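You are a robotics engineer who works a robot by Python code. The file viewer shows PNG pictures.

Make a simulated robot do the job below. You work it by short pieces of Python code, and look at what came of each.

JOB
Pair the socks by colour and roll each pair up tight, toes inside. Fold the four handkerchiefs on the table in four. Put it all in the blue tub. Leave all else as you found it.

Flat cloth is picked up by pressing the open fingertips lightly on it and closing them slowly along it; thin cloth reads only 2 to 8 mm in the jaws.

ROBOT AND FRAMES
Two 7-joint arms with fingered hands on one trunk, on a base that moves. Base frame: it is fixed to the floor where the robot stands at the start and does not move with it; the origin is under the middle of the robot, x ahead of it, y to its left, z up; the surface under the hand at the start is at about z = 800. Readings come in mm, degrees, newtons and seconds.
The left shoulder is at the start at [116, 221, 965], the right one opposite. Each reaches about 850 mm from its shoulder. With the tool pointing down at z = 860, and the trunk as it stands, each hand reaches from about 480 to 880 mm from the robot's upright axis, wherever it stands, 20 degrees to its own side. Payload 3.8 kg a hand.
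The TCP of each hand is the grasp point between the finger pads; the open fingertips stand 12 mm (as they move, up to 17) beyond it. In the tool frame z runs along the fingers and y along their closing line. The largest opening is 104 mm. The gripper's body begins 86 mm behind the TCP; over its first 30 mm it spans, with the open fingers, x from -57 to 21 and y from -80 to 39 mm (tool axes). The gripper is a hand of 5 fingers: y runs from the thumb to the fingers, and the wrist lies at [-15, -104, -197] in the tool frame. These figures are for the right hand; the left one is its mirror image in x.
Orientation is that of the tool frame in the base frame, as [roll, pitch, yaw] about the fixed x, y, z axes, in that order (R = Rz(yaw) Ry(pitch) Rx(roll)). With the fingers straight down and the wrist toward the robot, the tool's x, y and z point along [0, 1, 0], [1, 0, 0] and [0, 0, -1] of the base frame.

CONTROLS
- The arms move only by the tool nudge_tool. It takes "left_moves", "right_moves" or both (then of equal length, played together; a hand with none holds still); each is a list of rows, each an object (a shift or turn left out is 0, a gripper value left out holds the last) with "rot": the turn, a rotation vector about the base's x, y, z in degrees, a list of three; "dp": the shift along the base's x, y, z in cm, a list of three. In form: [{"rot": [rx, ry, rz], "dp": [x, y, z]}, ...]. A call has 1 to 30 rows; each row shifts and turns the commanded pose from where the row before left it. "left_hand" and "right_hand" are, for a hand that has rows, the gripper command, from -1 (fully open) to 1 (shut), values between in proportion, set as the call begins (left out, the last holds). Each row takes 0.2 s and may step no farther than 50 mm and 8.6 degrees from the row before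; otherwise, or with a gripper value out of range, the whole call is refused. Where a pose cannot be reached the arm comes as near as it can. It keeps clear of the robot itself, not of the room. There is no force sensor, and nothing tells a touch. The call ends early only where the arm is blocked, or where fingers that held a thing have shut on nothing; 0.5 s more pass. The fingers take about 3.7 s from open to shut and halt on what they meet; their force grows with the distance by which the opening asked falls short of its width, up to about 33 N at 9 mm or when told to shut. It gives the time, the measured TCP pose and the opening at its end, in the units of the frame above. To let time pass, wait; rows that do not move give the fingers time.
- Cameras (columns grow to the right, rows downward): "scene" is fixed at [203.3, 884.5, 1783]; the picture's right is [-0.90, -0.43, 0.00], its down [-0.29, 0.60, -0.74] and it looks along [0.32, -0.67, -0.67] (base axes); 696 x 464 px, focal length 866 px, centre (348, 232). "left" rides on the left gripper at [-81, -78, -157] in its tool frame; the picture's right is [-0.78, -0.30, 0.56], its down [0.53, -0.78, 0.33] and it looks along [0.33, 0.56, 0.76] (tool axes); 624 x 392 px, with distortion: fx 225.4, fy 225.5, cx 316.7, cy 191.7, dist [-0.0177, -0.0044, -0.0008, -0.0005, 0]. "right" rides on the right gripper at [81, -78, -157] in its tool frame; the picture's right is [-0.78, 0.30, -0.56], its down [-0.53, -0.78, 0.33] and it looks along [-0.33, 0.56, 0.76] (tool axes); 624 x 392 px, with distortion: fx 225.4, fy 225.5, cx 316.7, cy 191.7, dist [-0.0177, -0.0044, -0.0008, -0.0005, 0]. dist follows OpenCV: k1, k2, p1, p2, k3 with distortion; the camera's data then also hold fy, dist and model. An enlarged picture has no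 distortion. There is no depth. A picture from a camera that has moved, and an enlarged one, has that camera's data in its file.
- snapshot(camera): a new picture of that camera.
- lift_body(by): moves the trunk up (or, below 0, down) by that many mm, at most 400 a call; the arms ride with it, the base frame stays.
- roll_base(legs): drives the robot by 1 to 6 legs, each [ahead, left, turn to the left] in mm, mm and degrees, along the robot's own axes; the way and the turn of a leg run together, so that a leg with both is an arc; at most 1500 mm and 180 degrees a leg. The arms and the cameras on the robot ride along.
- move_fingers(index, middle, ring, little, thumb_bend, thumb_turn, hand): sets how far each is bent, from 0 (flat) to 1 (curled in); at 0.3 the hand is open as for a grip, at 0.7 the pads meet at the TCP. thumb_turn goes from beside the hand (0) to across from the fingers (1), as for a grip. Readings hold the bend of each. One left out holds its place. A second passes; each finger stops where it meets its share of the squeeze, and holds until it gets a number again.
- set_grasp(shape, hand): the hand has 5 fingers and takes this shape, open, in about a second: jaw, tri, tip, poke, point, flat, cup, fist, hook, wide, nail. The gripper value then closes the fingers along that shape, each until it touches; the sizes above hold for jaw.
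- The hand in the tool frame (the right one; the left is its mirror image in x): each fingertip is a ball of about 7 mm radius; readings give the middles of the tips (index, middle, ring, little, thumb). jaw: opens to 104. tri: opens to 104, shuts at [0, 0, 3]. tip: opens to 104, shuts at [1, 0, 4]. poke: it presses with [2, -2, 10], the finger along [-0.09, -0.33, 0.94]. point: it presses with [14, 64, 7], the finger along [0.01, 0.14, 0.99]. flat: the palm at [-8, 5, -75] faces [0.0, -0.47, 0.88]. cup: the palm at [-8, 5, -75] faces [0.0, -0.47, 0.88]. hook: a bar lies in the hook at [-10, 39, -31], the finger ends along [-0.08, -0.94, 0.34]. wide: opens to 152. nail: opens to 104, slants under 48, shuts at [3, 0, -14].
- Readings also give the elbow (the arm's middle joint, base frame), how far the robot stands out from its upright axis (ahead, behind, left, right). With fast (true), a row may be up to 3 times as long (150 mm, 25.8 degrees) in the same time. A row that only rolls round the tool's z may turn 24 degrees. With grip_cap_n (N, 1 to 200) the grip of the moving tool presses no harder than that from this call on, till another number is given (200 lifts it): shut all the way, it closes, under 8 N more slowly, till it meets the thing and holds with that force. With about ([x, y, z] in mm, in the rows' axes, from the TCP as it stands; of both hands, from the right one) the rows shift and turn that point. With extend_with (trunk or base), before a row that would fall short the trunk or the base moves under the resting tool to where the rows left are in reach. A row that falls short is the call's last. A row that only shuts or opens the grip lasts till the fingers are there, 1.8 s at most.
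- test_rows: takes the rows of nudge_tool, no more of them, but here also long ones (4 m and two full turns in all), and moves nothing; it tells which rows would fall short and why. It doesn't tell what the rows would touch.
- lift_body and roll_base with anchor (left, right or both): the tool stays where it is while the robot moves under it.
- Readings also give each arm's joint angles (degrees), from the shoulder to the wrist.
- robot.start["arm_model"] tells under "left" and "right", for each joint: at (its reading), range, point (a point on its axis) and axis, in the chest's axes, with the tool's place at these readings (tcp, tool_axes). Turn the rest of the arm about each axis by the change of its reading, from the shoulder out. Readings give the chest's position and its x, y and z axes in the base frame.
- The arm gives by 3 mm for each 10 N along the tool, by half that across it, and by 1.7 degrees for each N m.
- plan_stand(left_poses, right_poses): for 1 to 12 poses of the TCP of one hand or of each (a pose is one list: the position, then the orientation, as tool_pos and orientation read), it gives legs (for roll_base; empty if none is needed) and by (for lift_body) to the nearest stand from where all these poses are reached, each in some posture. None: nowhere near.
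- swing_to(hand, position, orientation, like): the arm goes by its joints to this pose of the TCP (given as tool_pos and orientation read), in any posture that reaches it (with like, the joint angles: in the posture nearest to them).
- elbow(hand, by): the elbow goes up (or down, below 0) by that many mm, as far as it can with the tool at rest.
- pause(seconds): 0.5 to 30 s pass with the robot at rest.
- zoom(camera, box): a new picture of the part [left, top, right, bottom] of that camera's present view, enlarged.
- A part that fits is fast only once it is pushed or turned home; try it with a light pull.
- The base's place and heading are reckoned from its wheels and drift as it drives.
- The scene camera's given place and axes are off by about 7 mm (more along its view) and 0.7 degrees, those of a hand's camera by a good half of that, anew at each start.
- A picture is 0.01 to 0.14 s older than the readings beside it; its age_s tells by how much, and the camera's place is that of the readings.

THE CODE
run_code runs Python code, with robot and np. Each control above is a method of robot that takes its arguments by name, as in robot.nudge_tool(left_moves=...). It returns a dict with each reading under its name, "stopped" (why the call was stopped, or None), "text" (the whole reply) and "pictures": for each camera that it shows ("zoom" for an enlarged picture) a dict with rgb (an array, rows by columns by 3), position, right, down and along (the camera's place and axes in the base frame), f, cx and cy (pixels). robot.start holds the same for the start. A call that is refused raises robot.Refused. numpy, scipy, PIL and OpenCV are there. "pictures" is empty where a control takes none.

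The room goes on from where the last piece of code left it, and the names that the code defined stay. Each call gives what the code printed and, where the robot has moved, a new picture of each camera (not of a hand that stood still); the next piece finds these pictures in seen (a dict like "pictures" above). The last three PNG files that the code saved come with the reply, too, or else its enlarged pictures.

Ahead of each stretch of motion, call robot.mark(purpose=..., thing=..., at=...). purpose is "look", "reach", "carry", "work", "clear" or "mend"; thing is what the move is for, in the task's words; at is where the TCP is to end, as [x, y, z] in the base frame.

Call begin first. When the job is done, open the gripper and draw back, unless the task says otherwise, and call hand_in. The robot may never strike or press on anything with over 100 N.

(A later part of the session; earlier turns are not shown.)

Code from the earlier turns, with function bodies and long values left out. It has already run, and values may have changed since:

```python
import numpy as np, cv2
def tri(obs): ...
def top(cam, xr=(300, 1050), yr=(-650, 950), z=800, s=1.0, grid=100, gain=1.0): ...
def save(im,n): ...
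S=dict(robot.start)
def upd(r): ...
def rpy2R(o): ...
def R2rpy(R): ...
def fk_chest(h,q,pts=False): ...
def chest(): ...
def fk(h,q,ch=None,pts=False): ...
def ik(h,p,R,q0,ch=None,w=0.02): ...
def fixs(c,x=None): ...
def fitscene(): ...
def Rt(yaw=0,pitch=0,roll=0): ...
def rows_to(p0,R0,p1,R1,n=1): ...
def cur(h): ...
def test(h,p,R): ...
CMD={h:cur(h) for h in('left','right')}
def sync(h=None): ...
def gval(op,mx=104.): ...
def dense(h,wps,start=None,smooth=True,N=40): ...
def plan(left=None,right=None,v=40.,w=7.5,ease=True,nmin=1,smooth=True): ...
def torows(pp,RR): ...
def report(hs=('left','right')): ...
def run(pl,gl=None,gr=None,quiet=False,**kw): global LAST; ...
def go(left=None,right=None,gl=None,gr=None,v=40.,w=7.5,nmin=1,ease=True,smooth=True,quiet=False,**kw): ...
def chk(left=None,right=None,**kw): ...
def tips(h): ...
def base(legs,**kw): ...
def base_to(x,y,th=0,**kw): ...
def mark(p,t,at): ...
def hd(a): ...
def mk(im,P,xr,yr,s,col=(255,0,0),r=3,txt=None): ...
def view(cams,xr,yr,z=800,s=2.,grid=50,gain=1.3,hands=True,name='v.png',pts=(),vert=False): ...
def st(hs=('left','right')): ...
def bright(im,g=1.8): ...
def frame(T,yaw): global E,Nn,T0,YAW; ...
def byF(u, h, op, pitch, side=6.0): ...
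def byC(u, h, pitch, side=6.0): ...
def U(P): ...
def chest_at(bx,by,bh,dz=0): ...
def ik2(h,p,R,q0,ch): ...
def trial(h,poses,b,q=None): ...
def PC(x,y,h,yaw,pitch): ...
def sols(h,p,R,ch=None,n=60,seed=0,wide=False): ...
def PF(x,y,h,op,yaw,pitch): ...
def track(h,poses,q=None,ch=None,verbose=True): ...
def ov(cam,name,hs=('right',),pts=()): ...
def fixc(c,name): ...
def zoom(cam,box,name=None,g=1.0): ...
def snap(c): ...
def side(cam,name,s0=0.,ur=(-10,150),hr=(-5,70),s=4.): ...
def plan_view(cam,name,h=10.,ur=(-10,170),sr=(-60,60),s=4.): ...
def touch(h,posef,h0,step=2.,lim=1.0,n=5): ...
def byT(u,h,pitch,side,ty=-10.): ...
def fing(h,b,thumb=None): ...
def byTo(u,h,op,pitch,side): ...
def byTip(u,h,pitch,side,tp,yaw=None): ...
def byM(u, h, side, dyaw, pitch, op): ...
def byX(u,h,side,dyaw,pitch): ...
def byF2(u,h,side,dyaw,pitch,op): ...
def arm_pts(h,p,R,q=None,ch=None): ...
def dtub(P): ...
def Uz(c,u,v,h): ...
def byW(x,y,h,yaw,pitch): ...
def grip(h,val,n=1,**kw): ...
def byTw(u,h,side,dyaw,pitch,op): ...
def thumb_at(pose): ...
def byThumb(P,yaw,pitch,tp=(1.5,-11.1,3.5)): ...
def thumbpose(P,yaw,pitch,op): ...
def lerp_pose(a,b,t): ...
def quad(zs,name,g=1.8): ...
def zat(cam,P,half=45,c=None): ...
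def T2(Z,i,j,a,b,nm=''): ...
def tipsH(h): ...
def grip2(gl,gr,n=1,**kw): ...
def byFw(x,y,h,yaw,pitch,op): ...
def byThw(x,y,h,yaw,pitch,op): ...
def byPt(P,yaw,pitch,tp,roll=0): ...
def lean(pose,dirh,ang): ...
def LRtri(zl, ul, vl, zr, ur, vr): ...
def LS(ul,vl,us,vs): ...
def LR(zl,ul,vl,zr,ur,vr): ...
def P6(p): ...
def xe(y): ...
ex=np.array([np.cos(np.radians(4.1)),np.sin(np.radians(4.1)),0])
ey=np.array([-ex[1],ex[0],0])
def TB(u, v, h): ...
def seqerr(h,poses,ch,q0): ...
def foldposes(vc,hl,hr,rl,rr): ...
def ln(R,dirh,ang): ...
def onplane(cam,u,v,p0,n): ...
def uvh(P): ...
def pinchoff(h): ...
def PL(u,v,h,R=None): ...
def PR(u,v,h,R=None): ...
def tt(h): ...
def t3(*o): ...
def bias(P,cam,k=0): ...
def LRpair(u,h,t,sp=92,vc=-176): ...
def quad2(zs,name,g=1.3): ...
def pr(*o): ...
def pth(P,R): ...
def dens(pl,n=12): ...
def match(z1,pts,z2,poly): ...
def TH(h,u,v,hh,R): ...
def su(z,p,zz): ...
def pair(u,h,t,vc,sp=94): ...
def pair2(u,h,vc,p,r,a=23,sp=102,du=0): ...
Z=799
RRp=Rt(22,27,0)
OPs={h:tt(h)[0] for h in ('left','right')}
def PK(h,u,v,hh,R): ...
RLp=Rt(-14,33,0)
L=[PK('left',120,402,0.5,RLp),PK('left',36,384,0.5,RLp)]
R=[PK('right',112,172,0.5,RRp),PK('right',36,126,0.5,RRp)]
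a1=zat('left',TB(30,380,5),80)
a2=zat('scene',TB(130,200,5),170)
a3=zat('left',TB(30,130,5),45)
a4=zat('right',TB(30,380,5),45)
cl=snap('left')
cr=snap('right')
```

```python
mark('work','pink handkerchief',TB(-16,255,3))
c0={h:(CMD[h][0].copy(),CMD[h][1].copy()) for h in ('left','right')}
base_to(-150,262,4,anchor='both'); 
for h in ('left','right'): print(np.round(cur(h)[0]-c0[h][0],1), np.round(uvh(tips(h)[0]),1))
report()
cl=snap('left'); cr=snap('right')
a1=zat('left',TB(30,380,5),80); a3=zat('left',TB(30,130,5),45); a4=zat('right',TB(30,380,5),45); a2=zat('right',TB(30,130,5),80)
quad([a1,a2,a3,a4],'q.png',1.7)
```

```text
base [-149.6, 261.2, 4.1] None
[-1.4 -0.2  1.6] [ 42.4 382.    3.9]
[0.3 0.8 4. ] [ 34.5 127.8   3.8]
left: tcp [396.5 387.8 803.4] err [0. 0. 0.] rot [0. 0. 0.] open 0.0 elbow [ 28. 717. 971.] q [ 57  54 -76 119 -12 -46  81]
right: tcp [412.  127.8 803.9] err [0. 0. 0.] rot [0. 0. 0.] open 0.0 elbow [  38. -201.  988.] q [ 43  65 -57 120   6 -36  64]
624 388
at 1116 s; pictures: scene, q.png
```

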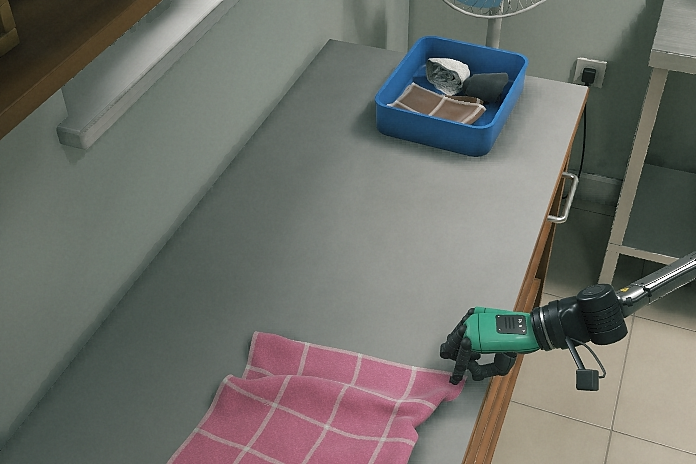

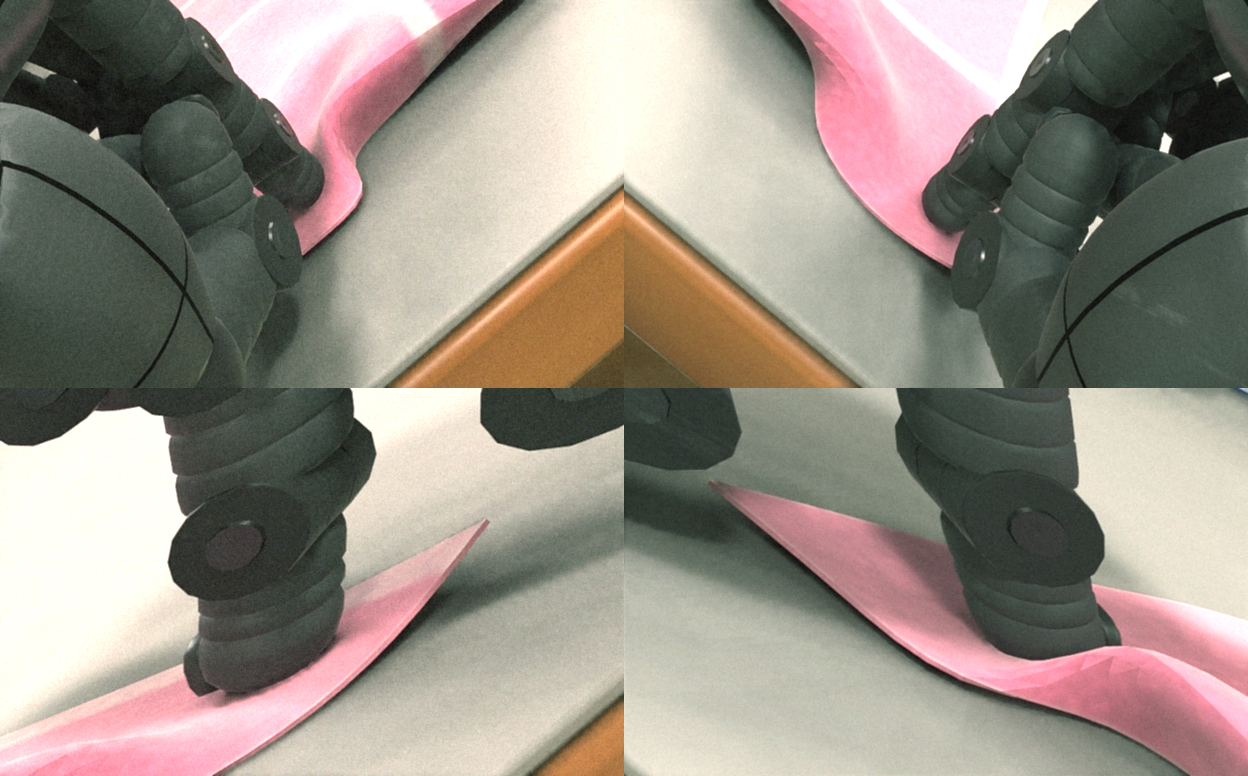

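```python
for zz in (793,795,797): print(zz,'rim L',su(a1,(378,383),zz),su(a1,(620,175),zz),'R',su(a2,(3,177),zz),su(a2,(245,383),zz))
L=[(CMD['left'][0]-46*ex+11*ey-[0,0,.5],RLp)]; R=[(CMD['right'][0]-42*ex-11*ey,RRp)]
go(left=L,right=R,v=14)
for h in ('left','right'): print(np.round(tt(h)[0],1), np.round(uvh(tips(h)[0]),1))
a1=zat('left',TB(-8,390,0),70); a3=zat('left',TB(-8,117,0),35); a4=zat('right',TB(-8,393,0),35); a2=zat('right',TB(-8,120,0),70)
quad([a1,a2,a3,a4],'q.png',1.7)
s1=zat('scene',TB(0,120,0),35); save(bright(s1['rgb'],1.3),'s.png')
```

```text
793 rim L [-16. 386.  -4.] [-15. 334.  -4.] R [-13. 178.  -4.] [-13. 123.  -4.]
795 rim L [-18. 386.  -2.] [-17. 335.  -2.] R [-15. 178.  -2.] [-14. 124.  -2.]
797 rim L [-20. 385.   0.] [-20. 335.   0.] R [-17. 178.   0.] [-16. 124.   0.]
left: tcp [350.2 395.1 803.1] err [ 0.4 -0.4  0.2] rot [ 0.   0.1 -0.1] open 0.0 elbow [ -2. 734. 977.] q [ 52  60 -76 128 -17 -49  83]
right: tcp [371.3 114.3 803.6] err [ 0.4  0.5 -0.3] rot [ 0.2 -0.1 -0. ] open 0.0 elbow [   9. -220. 1010.] q [ 36  73 -54 128  -1 -36  72]
[-2.1  0.8  2.6] [ -5.2 392.9   4.4]
[3.2 0.2 2.9] [ -5.2 118.2   4.1]
624 388
at 1117 s; pictures: scene, right, left, q.png, s.png
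```

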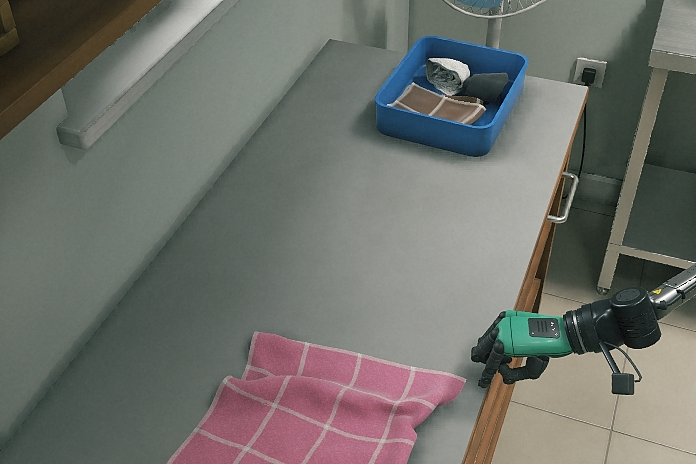

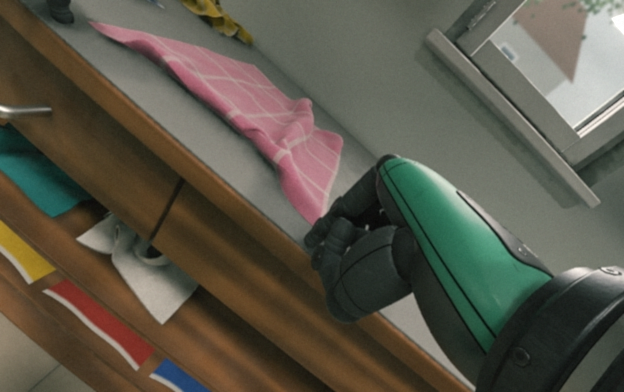

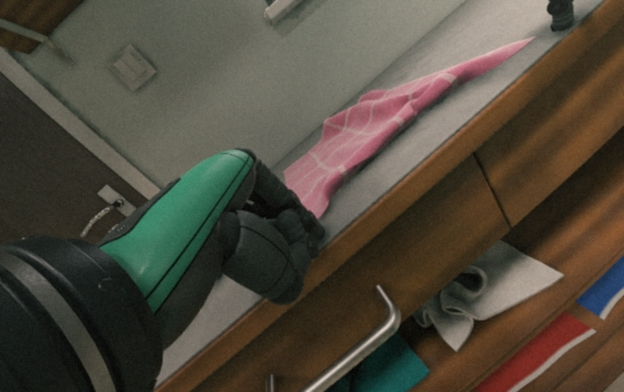

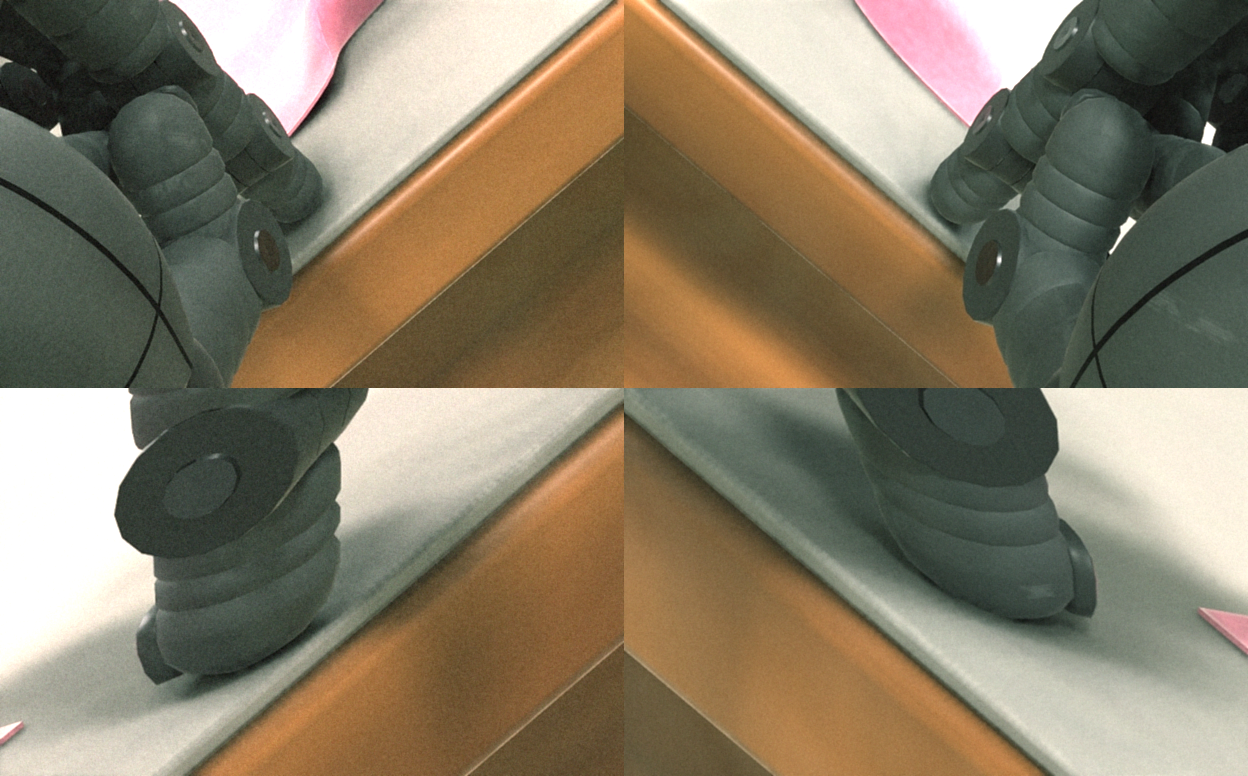

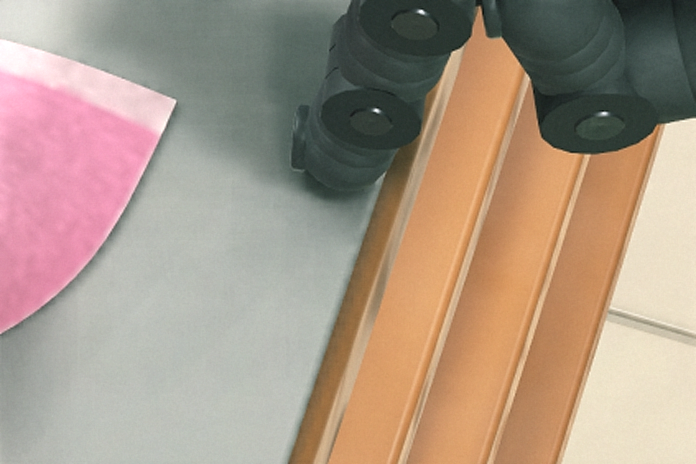

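```python
cl=snap('left'); cr=snap('right')
b1=zat('left',TB(35,380,0),50); b2=zat('right',TB(35,125,0),50); b3=zat('left',TB(35,125,0),35); b4=zat('right',TB(35,385,0),35)
quad([b1,b2,b3,b4],'q.png',1.5)
print('scene A',su(s1,(176,100),797),su(s1,(0,40),797),su(s1,(100,245),797),su(s1,(0,333),797),'finger',su(s1,(335,160),802),'rim',su(s1,(290,463),797))
```

```text
624 388
scene A [ 30. 105.   0.] [ 57. 104.   0.] [ 33. 134.   0.] [ 42. 154.   0.] finger [  6. 112.   5.] rim [ -2. 161.  -0.]
at 1117 s; pictures: q.png
```

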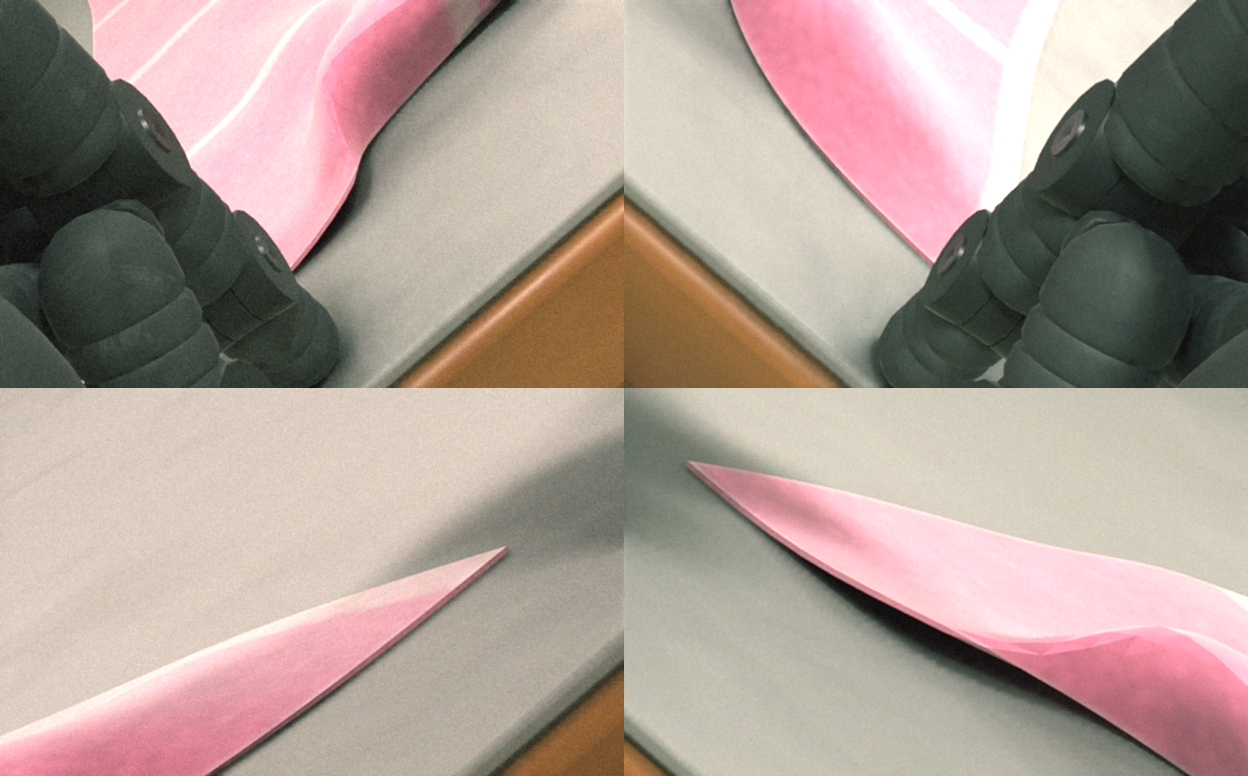

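```python
for zz in (794,796): print(zz,'B tip',su(b4,(65,75),zz),'near',su(b4,(200,172),zz),su(b4,(340,247),zz),'left edge',su(b4,(330,130),zz),'| left cam near',su(b1,(293,270),zz),su(b1,(355,180),zz),'left edge',su(b1,(93,50),zz), '| A right cam',su(b2,(310,265),zz),su(b2,(385,175),zz))
print('left finger by right cam',su(a4,(385,180),802),np.round(uvh(tips('left')[0])))
```

```text
794 B tip [ 23. 406.  -3.] near [ 27. 392.  -3.] [ 36. 383.  -3.] left edge [ 56. 412.  -3.] | left cam near [ 26. 390.  -3.] [ 36. 374.  -3.] left edge [233. 416.  -3.] | A right cam [ 23. 120.  -3.] [ 63. 115.  -3.]
796 B tip [ 20. 401.  -1.] near [ 24. 388.  -1.] [ 32. 379.  -1.] left edge [ 52. 408.  -1.] | left cam near [ 21. 390.  -1.] [ 32. 373.  -1.] left edge [224. 414.  -1.] | A right cam [ 19. 120.  -1.] [ 59. 116.  -1.]
left finger by right cam [ -9. 385.   5.] [ -5. 393.   4.]
at 1117 s; pictures: none, as the robot has not moved
```

```python
OPs={h:tt(h)[0] for h in ('left','right')}
mark('mend','pink handkerchief',TB(45,260,3))
go(left=[PK('left',2,393,17,RLp),PK('left',42,393,17,RLp),PK('left',46,393,1,RLp)],right=[PK('right',2,120,17,RRp),PK('right',40,129,17,RRp),PK('right',44,129,0.5,RRp)],v=[12,18,9])
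for h in ('left','right'): print(np.round(tt(h)[0],1), np.round(uvh(tips(h)[0]),1))
ez=[cur(h)[0][2]-CMD[h][0][2] for h in ('left','right')]
if min(ez)>1.5:
    mark('work','pink handkerchief',TB(-9,260,3))
    go(left=[PK('left',-9,401,1,RLp)],right=[PK('right',-9,121,0.5,RRp)],v=12)
for h in ('left','right'): print(np.round(tt(h)[0],1), np.round(uvh(tips(h)[0]),1))
a1=zat('left',TB(-8,390,0),70); a3=zat('left',TB(-8,117,0),35); a4=zat('right',TB(-8,400,0),35); a2=zat('right',TB(-8,120,0),70)
quad([a1,a2,a3,a4],'q.png',1.5)
s1=zat('scene',TB(0,120,0),35); save(bright(s1['rgb'],1.3),'s.png')
```

```text
left: tcp [400.8 398.5 803.9] err [-0.4 -0.3  4.2] rot [-0.1 -0.2 -0.3] open 0.0 elbow [ 23. 720. 974.] q [ 56  55 -75 118 -12 -44  81]
right: tcp [419.1 129.4 803. ] err [-0.5  0.8  3. ] rot [ 0.2 -0.4  0.1] open 0.0 elbow [  40. -197.  982.] q [ 42  64 -56 118   7 -35  62]
[-2.8 -0.3  4. ] [ 45.2 392.1   3.4]
[3.2 0.2 2.9] [ 43.6 129.8   3.5]
Traceback (most recent call last):
  File "code467", line 7, in <module>
    mark('work','pink handkerchief',TB(-9,260,3))
                                    ~~^^^^^^^^^^
  File "code338", line 4, in TB
    return np.array([xe(v),v,797.])+u*ex+h*ez
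           ~~~~~~~~~~~~~~~~~~~~~~~~~~~~~^~~~~
ValueError: operands could not be broadcast together with shapes (3,) (6,)
at 1119 s; pictures: scene, right, left
```

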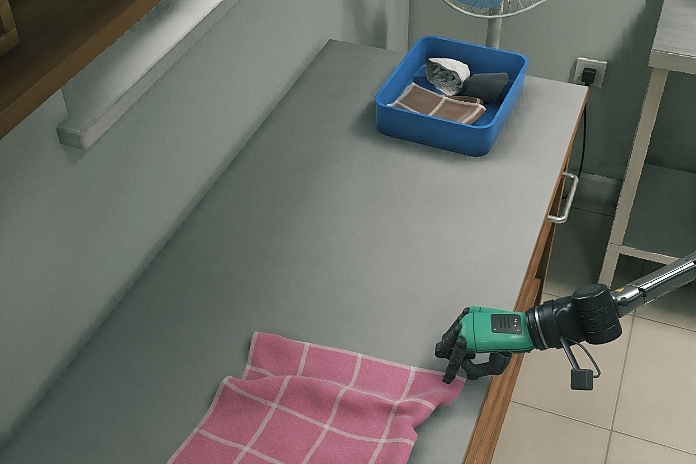

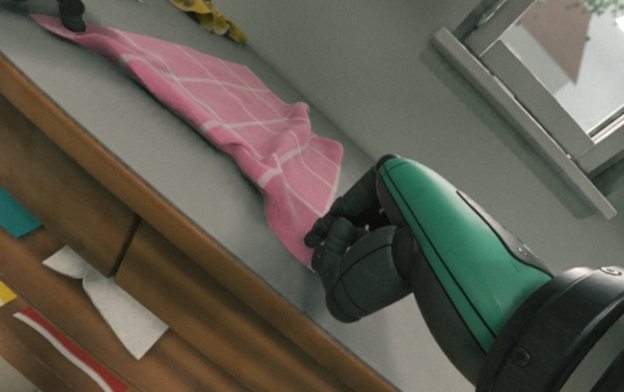

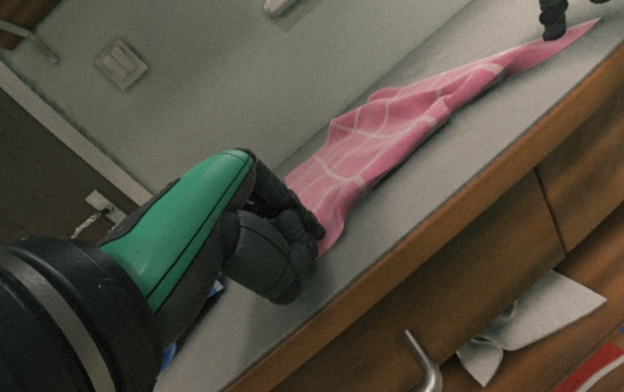

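```python
ez=np.array([0,0,1.])
mark('work','pink handkerchief',TB(-9,260,3))
go(left=[PK('left',-9,401,1.5,RLp)],right=[PK('right',-9,121,0.5,RRp)],v=12)
for h in ('left','right'): print(np.round(tt(h)[0],1), np.round(uvh(tips(h)[0]),1))
a1=zat('left',TB(-8,390,0),70); a3=zat('left',TB(-8,117,0),35); a4=zat('right',TB(-8,400,0),35); a2=zat('right',TB(-8,120,0),70)
quad([a1,a2,a3,a4],'q.png',1.5)
s1=zat('scene',TB(0,120,0),35); save(bright(s1['rgb'],1.3),'s.png')
```

```text
left: tcp [347.8 402.8 802.8] err [ 2.  -0.1  2.6] rot [-0.1 -0.2 -0.1] open 0.0 elbow [ -7. 738. 982.] q [ 51  62 -76 128 -18 -48  85]
right: tcp [369.4 117.5 803.1] err [2.1 0.7 3.1] rot [ 0.3 -0.6  0. ] open 0.0 elbow [   7. -218. 1004.] q [ 33  72 -52 128  -2 -36  72]
[-1.8  3.6  3.7] [ -4.1 400.1   4.7]
[2.3 4.  4.3] [ -2.7 121.9   4.2]
624 388
at 1121 s; pictures: scene, right, left, q.png, s.png
```

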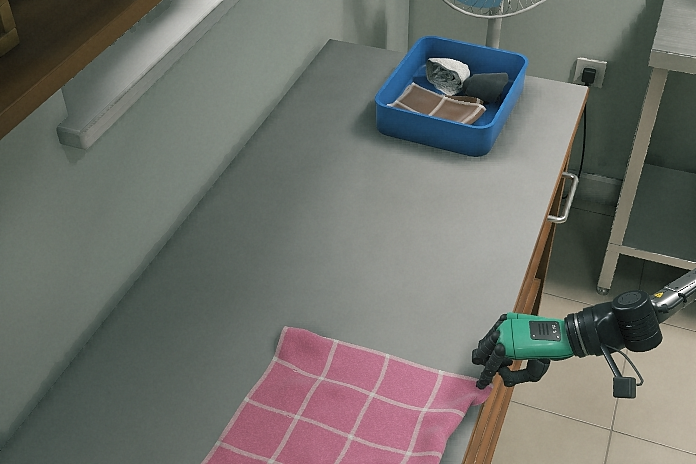

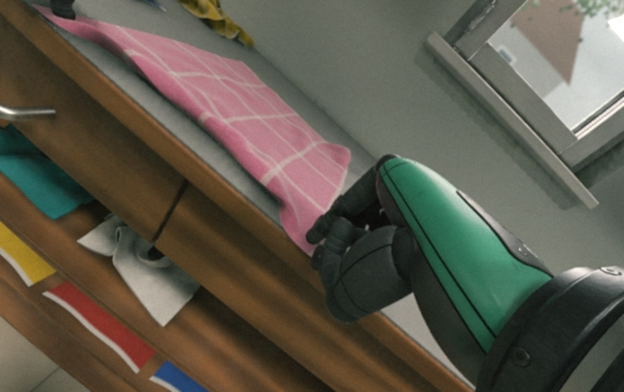

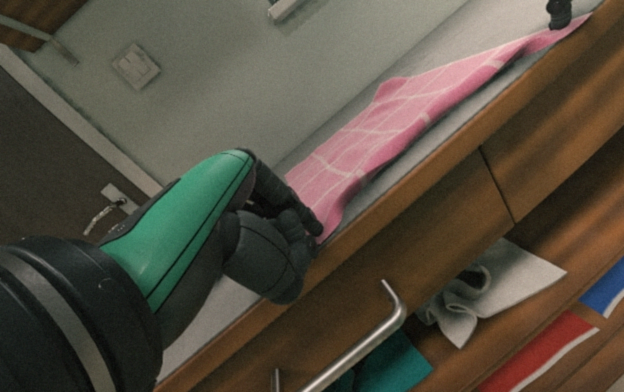

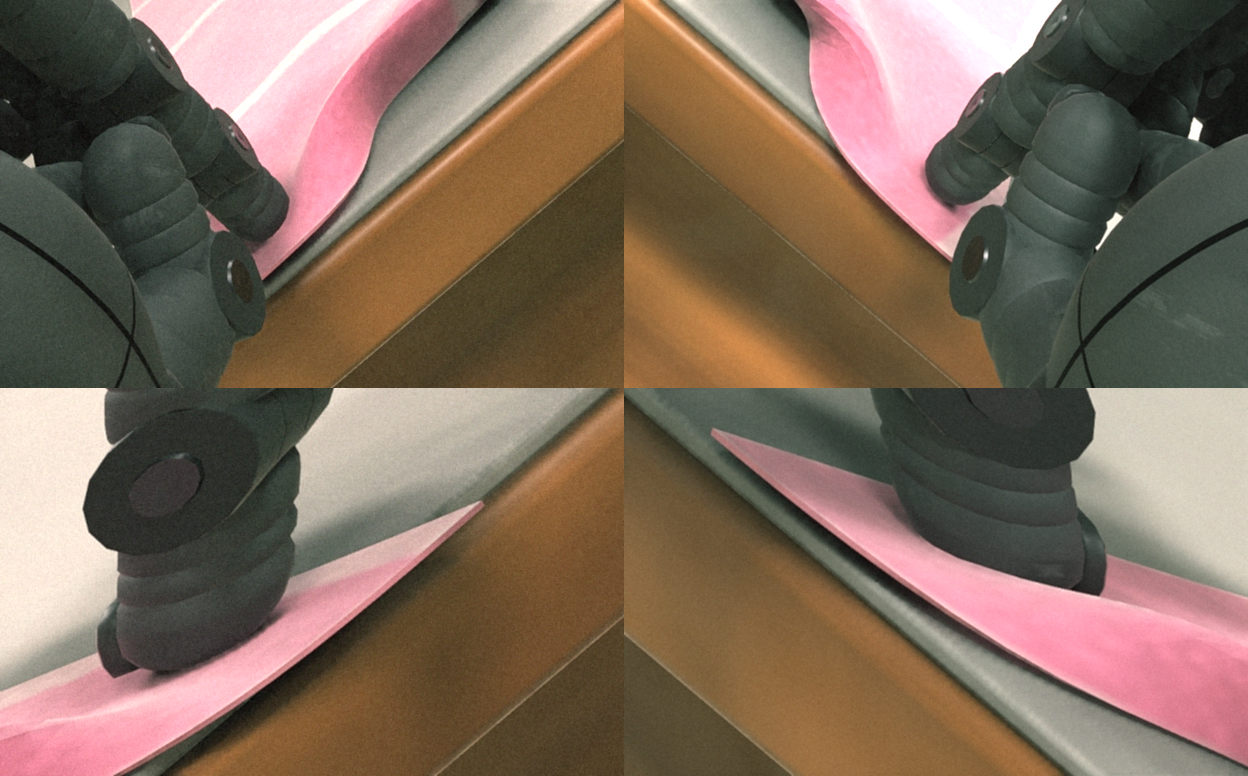

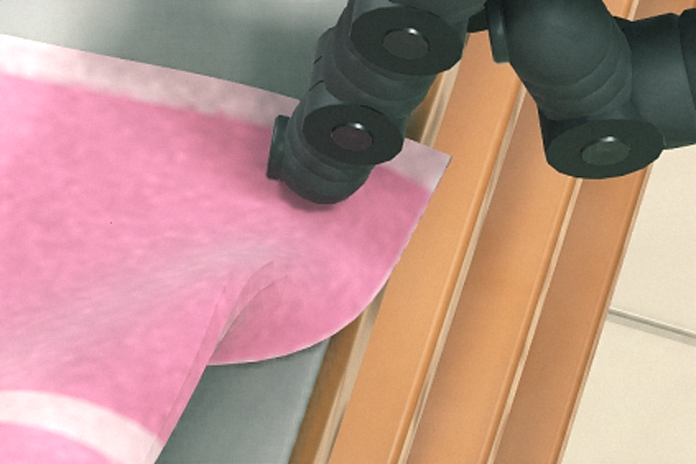

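```python
go(left=[PK('left',-26,403,1,RLp)],right=[PK('right',-21,120,0.5,RRp)],v=7)
for h in ('left','right'): print(np.round(tt(h)[0],1), np.round(uvh(tips(h)[0]),1))
a1=zat('left',TB(-20,390,0),70); a3=zat('left',TB(-20,117,0),35); a4=zat('right',TB(-20,400,0),35); a2=zat('right',TB(-20,120,0),70)
quad([a1,a2,a3,a4],'q.png',1.5)
s1=zat('scene',TB(0,120,0),35); save(bright(s1['rgb'],1.3),'s.png')
```

```text
left: tcp [329.5 403.7 799.4] err [ 0.8  0.  -0.3] rot [-0.1  0.1 -0.1] open 0.0 elbow [-18. 743. 984.] q [ 49  63 -76 131 -21 -49  86]
right: tcp [355.8 115.4 800.2] err [0.4 0.4 0.2] rot [ 0.2 -0.1 -0.1] open 0.0 elbow [  -0. -223. 1010.] q [ 31  74 -51 130  -4 -36  74]
[-3.5 -5.6  0.6] [-31.8 403.6  -1.1]
[ 2.4 -4.1  1.9] [-24.4 118.3  -0.4]
624 388
at 1122 s; pictures: scene, right, left, q.png, s.png
```

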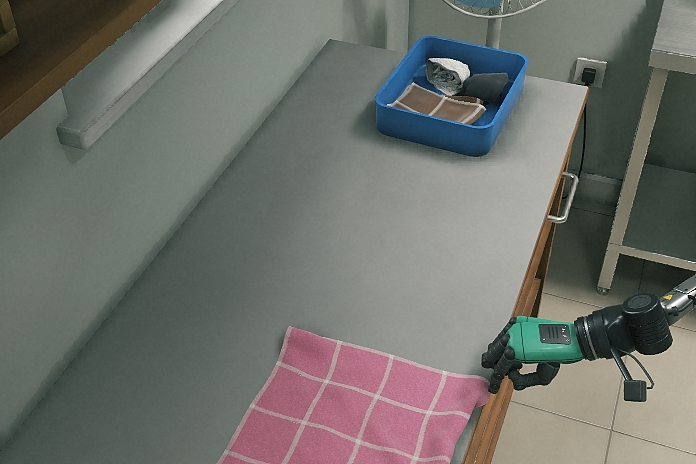

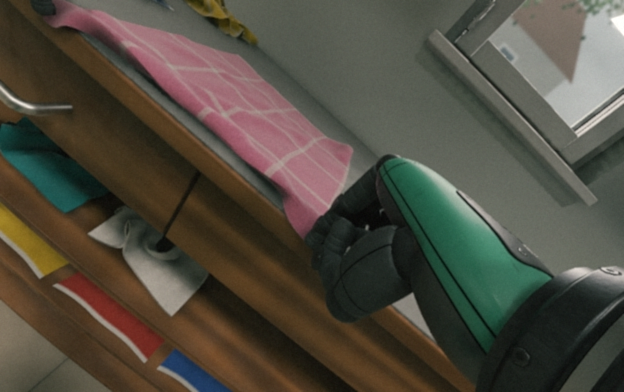

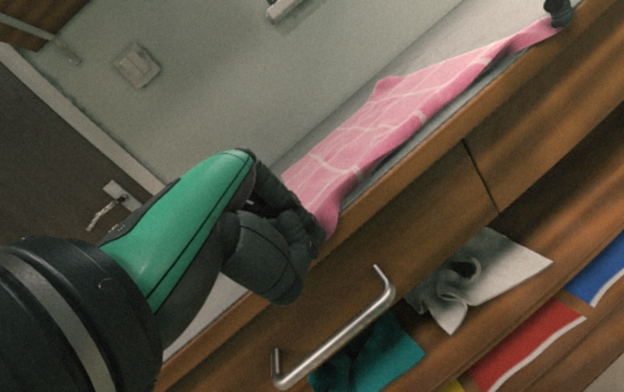

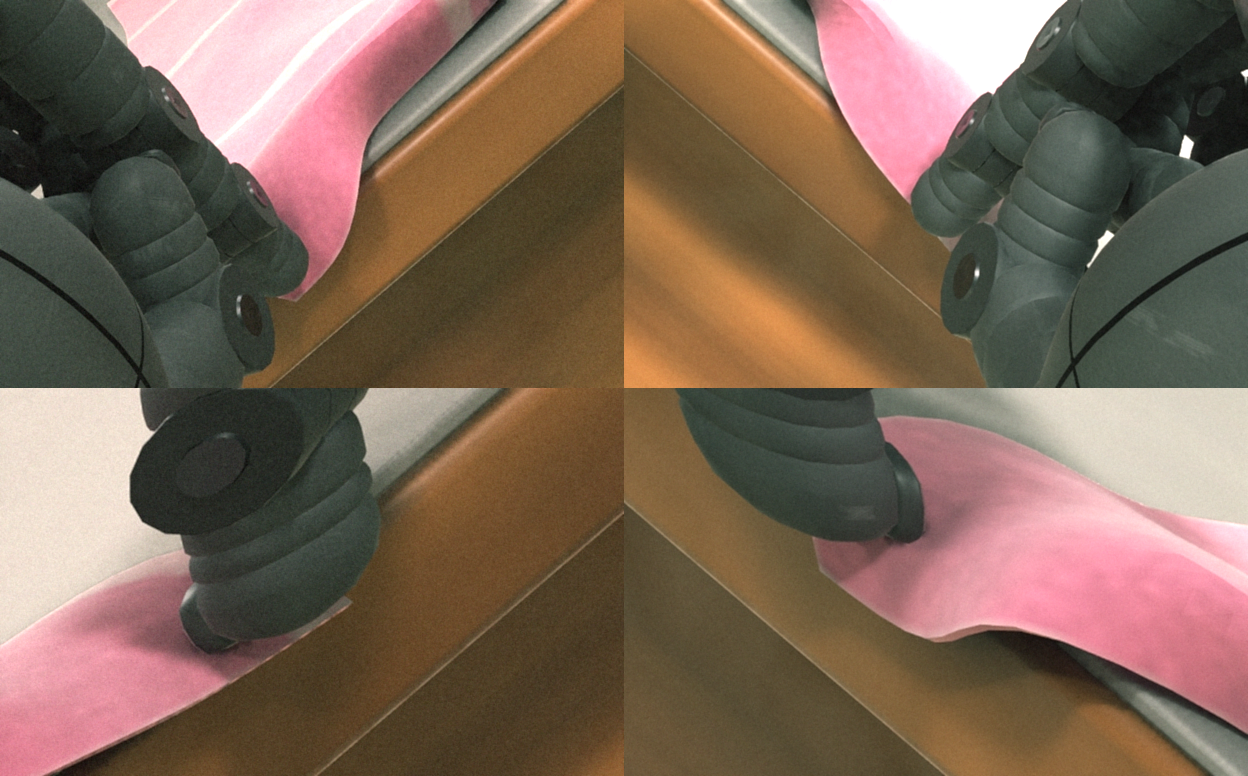

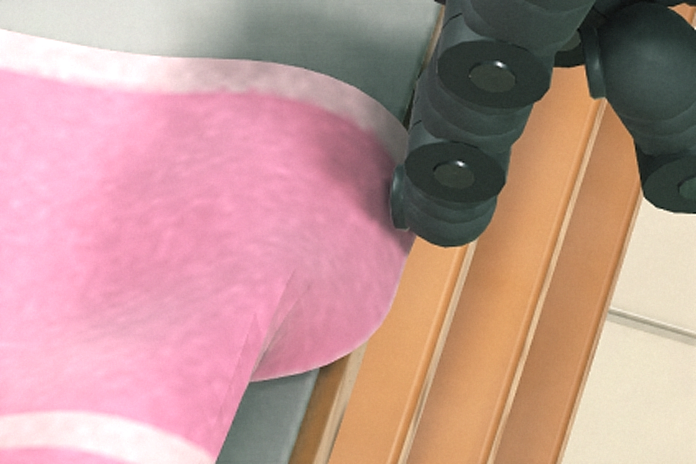

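```python
mark('reach','pink handkerchief',TB(-55,260,-10))
RL3=Rt(-28,44,0); RR3=Rt(12,44,0)
L=[PK('left',-40,405,22,Rt(-18,35,0)),PK('left',-62,412,34,RL3)]; R=[PK('right',-34,118,22,Rt(19,32,0)),PK('right',-62,112,34,RR3)]
if chk(L,R,v=20):
    go(left=L,right=R,v=20)
    for h in ('left','right'): upd(robot.move_fingers(index=.16,middle=.16,ring=.16,little=.16,thumb_bend=.62,thumb_turn=1.0,hand=h))
    upd(robot.pause(seconds=1.0))
    for h in ('left','right'): print(np.round(tt(h),1).tolist(), S[h+"_bend"], S[h+" joints allow a turn about the tool's z of"])
    a1=zat('left',TB(-22,400,0),55); a3=zat('left',TB(-20,117,0),25); a4=zat('right',TB(-20,400,0),25); a2=zat('right',TB(-22,118,0),55)
    quad([a1,a2,a3,a4],'q.png',1.5)
    s1=zat('scene',TB(0,120,0),35); save(bright(s1['rgb'],1.3),'s.png')
```

```text
5 rows: every row is in reach
left fingertips at the last pose, as now bent (base frame): [[292.0, 408.0, 829.0], [266.0, 435.0, 863.0], [267.0, 453.0, 867.0], [267.0, 466.0, 870.0], [263.0, 420.0, 859.0]]
right fingertips at the last pose, as now bent (base frame): [[316.0, 107.0, 831.0], [281.0, 88.0, 863.0], [277.0, 71.0, 867.0], [274.0, 58.0, 870.0], [283.0, 104.0, 860.0]]
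left: tcp [293.3 410.4 831.9] err [ 0.7 -0.1 -0.4] rot [-0.1  0.   0.1] open 0.0 elbow [ -68.  769. 1025.] q [ 40  77 -71 135 -54 -31 112]
right: tcp [314.3 103.7 832.5] err [ 0.5 -0.3 -0.4] rot [ 0.3  0.2 -0.1] open 0.0 elbow [ -26. -231. 1019.] q [ 16  78 -52 140 -46 -55 105]
[[-6.0, 47.0, 6.0], [10.5, 47.1, -6.2], [28.6, 40.2, -11.1], [55.9, 21.2, -26.5], [-0.2, -18.4, 2.6]] [0.37, 0.41, 0.49, 0.61, 0.62, 1.0] [20.0, -130.0]
[[5.8, 32.0, 7.5], [-10.3, 17.5, -15.2], [-26.2, 8.7, -23.4], [-42.9, 4.1, -34.6], [1.7, -9.3, -2.6]] [0.48, 0.72, 0.76, 0.78, 0.62, 1.0] [130.0, -60.0]
624 388
at 1127 s; pictures: scene, right, left, q.png, s.png
```

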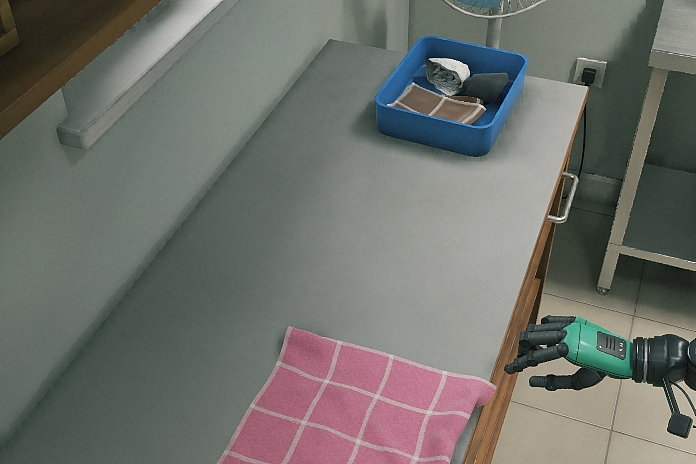

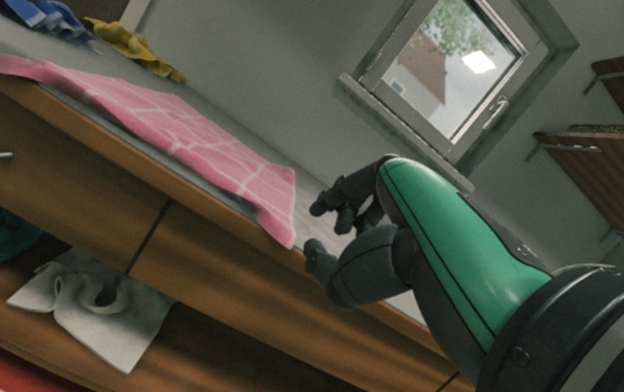

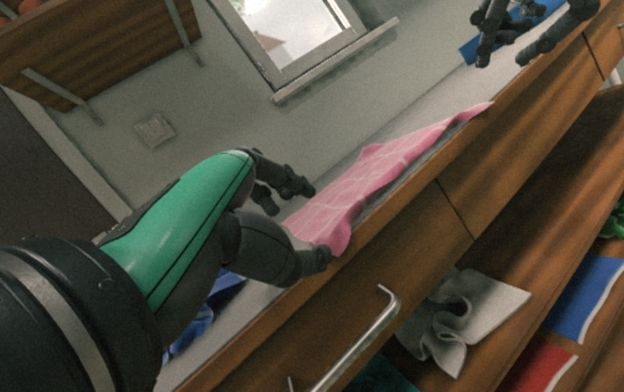

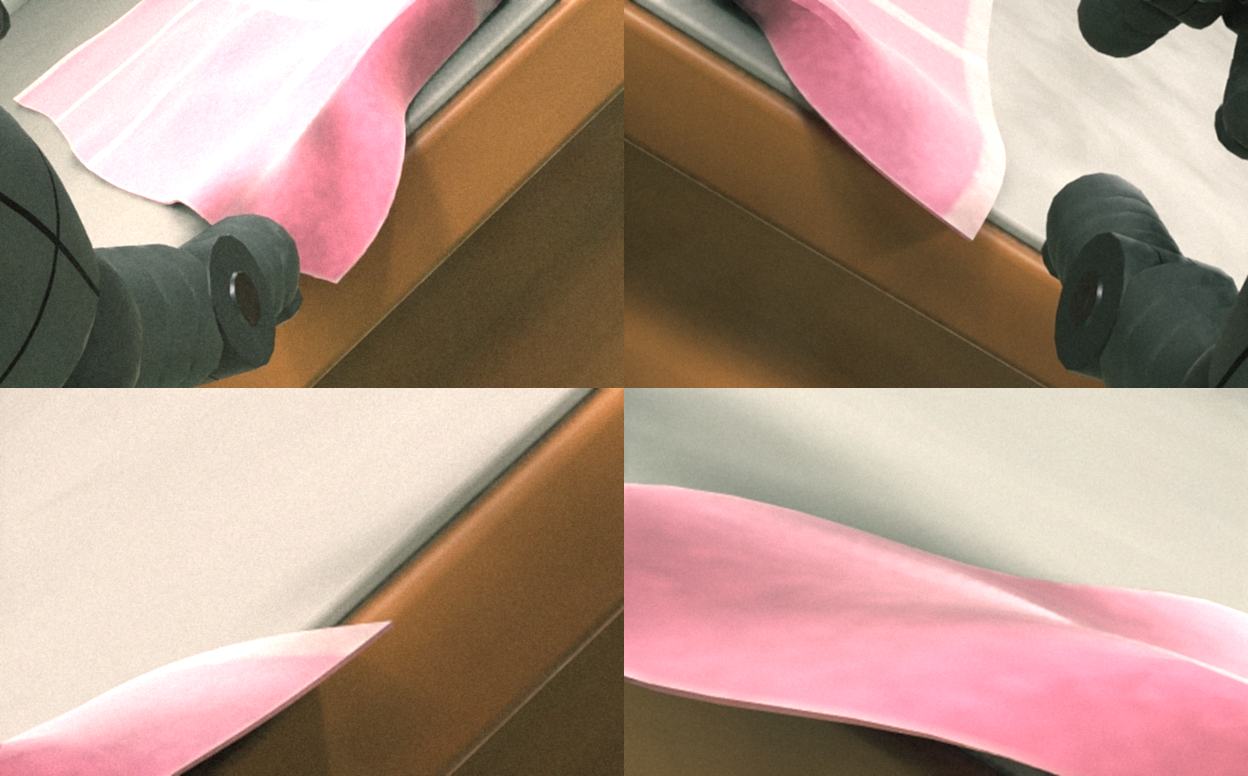

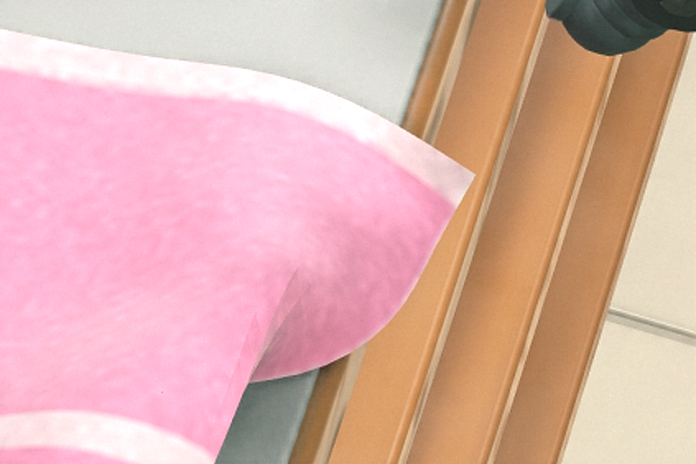

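```python
print('A',t3((a2,348,240),(a3,391,234)))
for zz in (786,790,794): print(zz,'A R',su(a2,(348,240),zz),'A L',su(a3,(391,234),zz),'A scene',su(s1,(474,177),zz+3)+[-11,6,0],'B L',su(a1,(335,283),zz),su(a1,(385,225),zz))
print('rim',su(a1,(412,130),794),su(a2,(370,215),794))
o1,o2=a1,a2
THO={'left':np.array([-0.5,-18.4,2.5]),'right':np.array([1.5,-17.5,2.3])}
L=[TH('left',-58,405,-27,RL3)]; R=[TH('right',-56,122,-27,RR3)]
if chk(L,R,v=14):
    go(left=L,right=R,v=14)
    upd(robot.pause(seconds=0.6))
    for h in ('left','right'): print(np.round(tt(h),1).tolist(), S[h+"_bend"]); print(np.round([uvh(p) for p in tips(h)]).tolist())
    a1=zat('left',TB(-22,400,0),55); a3=zat('left',TB(-20,117,0),25); a4=zat('right',TB(-20,400,0),25); a2=zat('right',TB(-22,118,0),55)
    quad([a1,a2,a3,a4],'q.png',1.5)
```

```text
A (array([-17.2, 106.5,  -8.7]), np.float64(1.8))
786 A R [ -8. 104. -11.] A L [-16. 104. -11.] A scene [-23. 103.  -8.] B L [-31. 408. -11.] [-28. 394. -11.]
790 A R [-17. 107.  -7.] A L [-25. 117.  -7.] A scene [-24. 106.  -4.] B L [-40. 409.  -7.] [-36. 396.  -7.]
794 A R [-25. 109.  -3.] A L [-34. 130.  -3.] A scene [-24. 109.   0.] B L [-48. 410.  -3.] [-45. 397.  -3.]
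rim [-23. 378.  -3.] [-11. 104.  -3.]
5 rows: every row is in reach
left fingertips at the last pose, as now bent (base frame): [[340.0, 373.0, 813.0], [341.0, 391.0, 822.0], [341.0, 411.0, 820.0], [333.0, 447.0, 818.0], [299.0, 401.0, 769.0]]
right fingertips at the last pose, as now bent (base frame): [[358.0, 131.0, 800.0], [335.0, 110.0, 806.0], [327.0, 91.0, 807.0], [319.0, 73.0, 811.0], [323.0, 119.0, 778.0]]
left: tcp [308.7 395.5 784. ] err [ 0.1 -0.4 -0.6] rot [-0.   0.1  0.1] open 73.4 elbow [-49. 752. 987.] q [ 39  68 -74 125 -60 -31 115]
right: tcp [331.7 119.3 783.8] err [ 0.1  0.5 -0. ] rot [ 0.1  0.2 -0.1] open 44.2 elbow [ -24. -209.  968.] q [ 16  67 -54 130 -52 -51 104]
[[-8.2, 75.1, -5.4], [11.0, 66.9, -1.2], [28.0, 56.7, -4.3], [53.7, 34.2, -19.7], [-0.2, -18.4, 2.6]] [0.18, 0.26, 0.33, 0.5, 0.47, 1.0]
[[-9.0, 366.0, 43.0], [-2.0, 384.0, 34.0], [-1.0, 403.0, 30.0], [-10.0, 439.0, 25.0], [-58.0, 405.0, -27.0]]
[[5.7, 40.2, 7.3], [-10.7, 55.0, -4.2], [-27.8, 44.2, -10.5], [-56.5, 24.2, -23.7], [0.0, -18.7, 3.4]] [0.4, 0.35, 0.44, 0.57, 0.63, 1.0]
[[-12.0, 133.0, 9.0], [-7.0, 117.0, 27.0], [-16.0, 98.0, 24.0], [-36.0, 67.0, 20.0], [-56.0, 121.0, -29.0]]
624 388
at 1130 s; pictures: scene, right, left, q.png
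```

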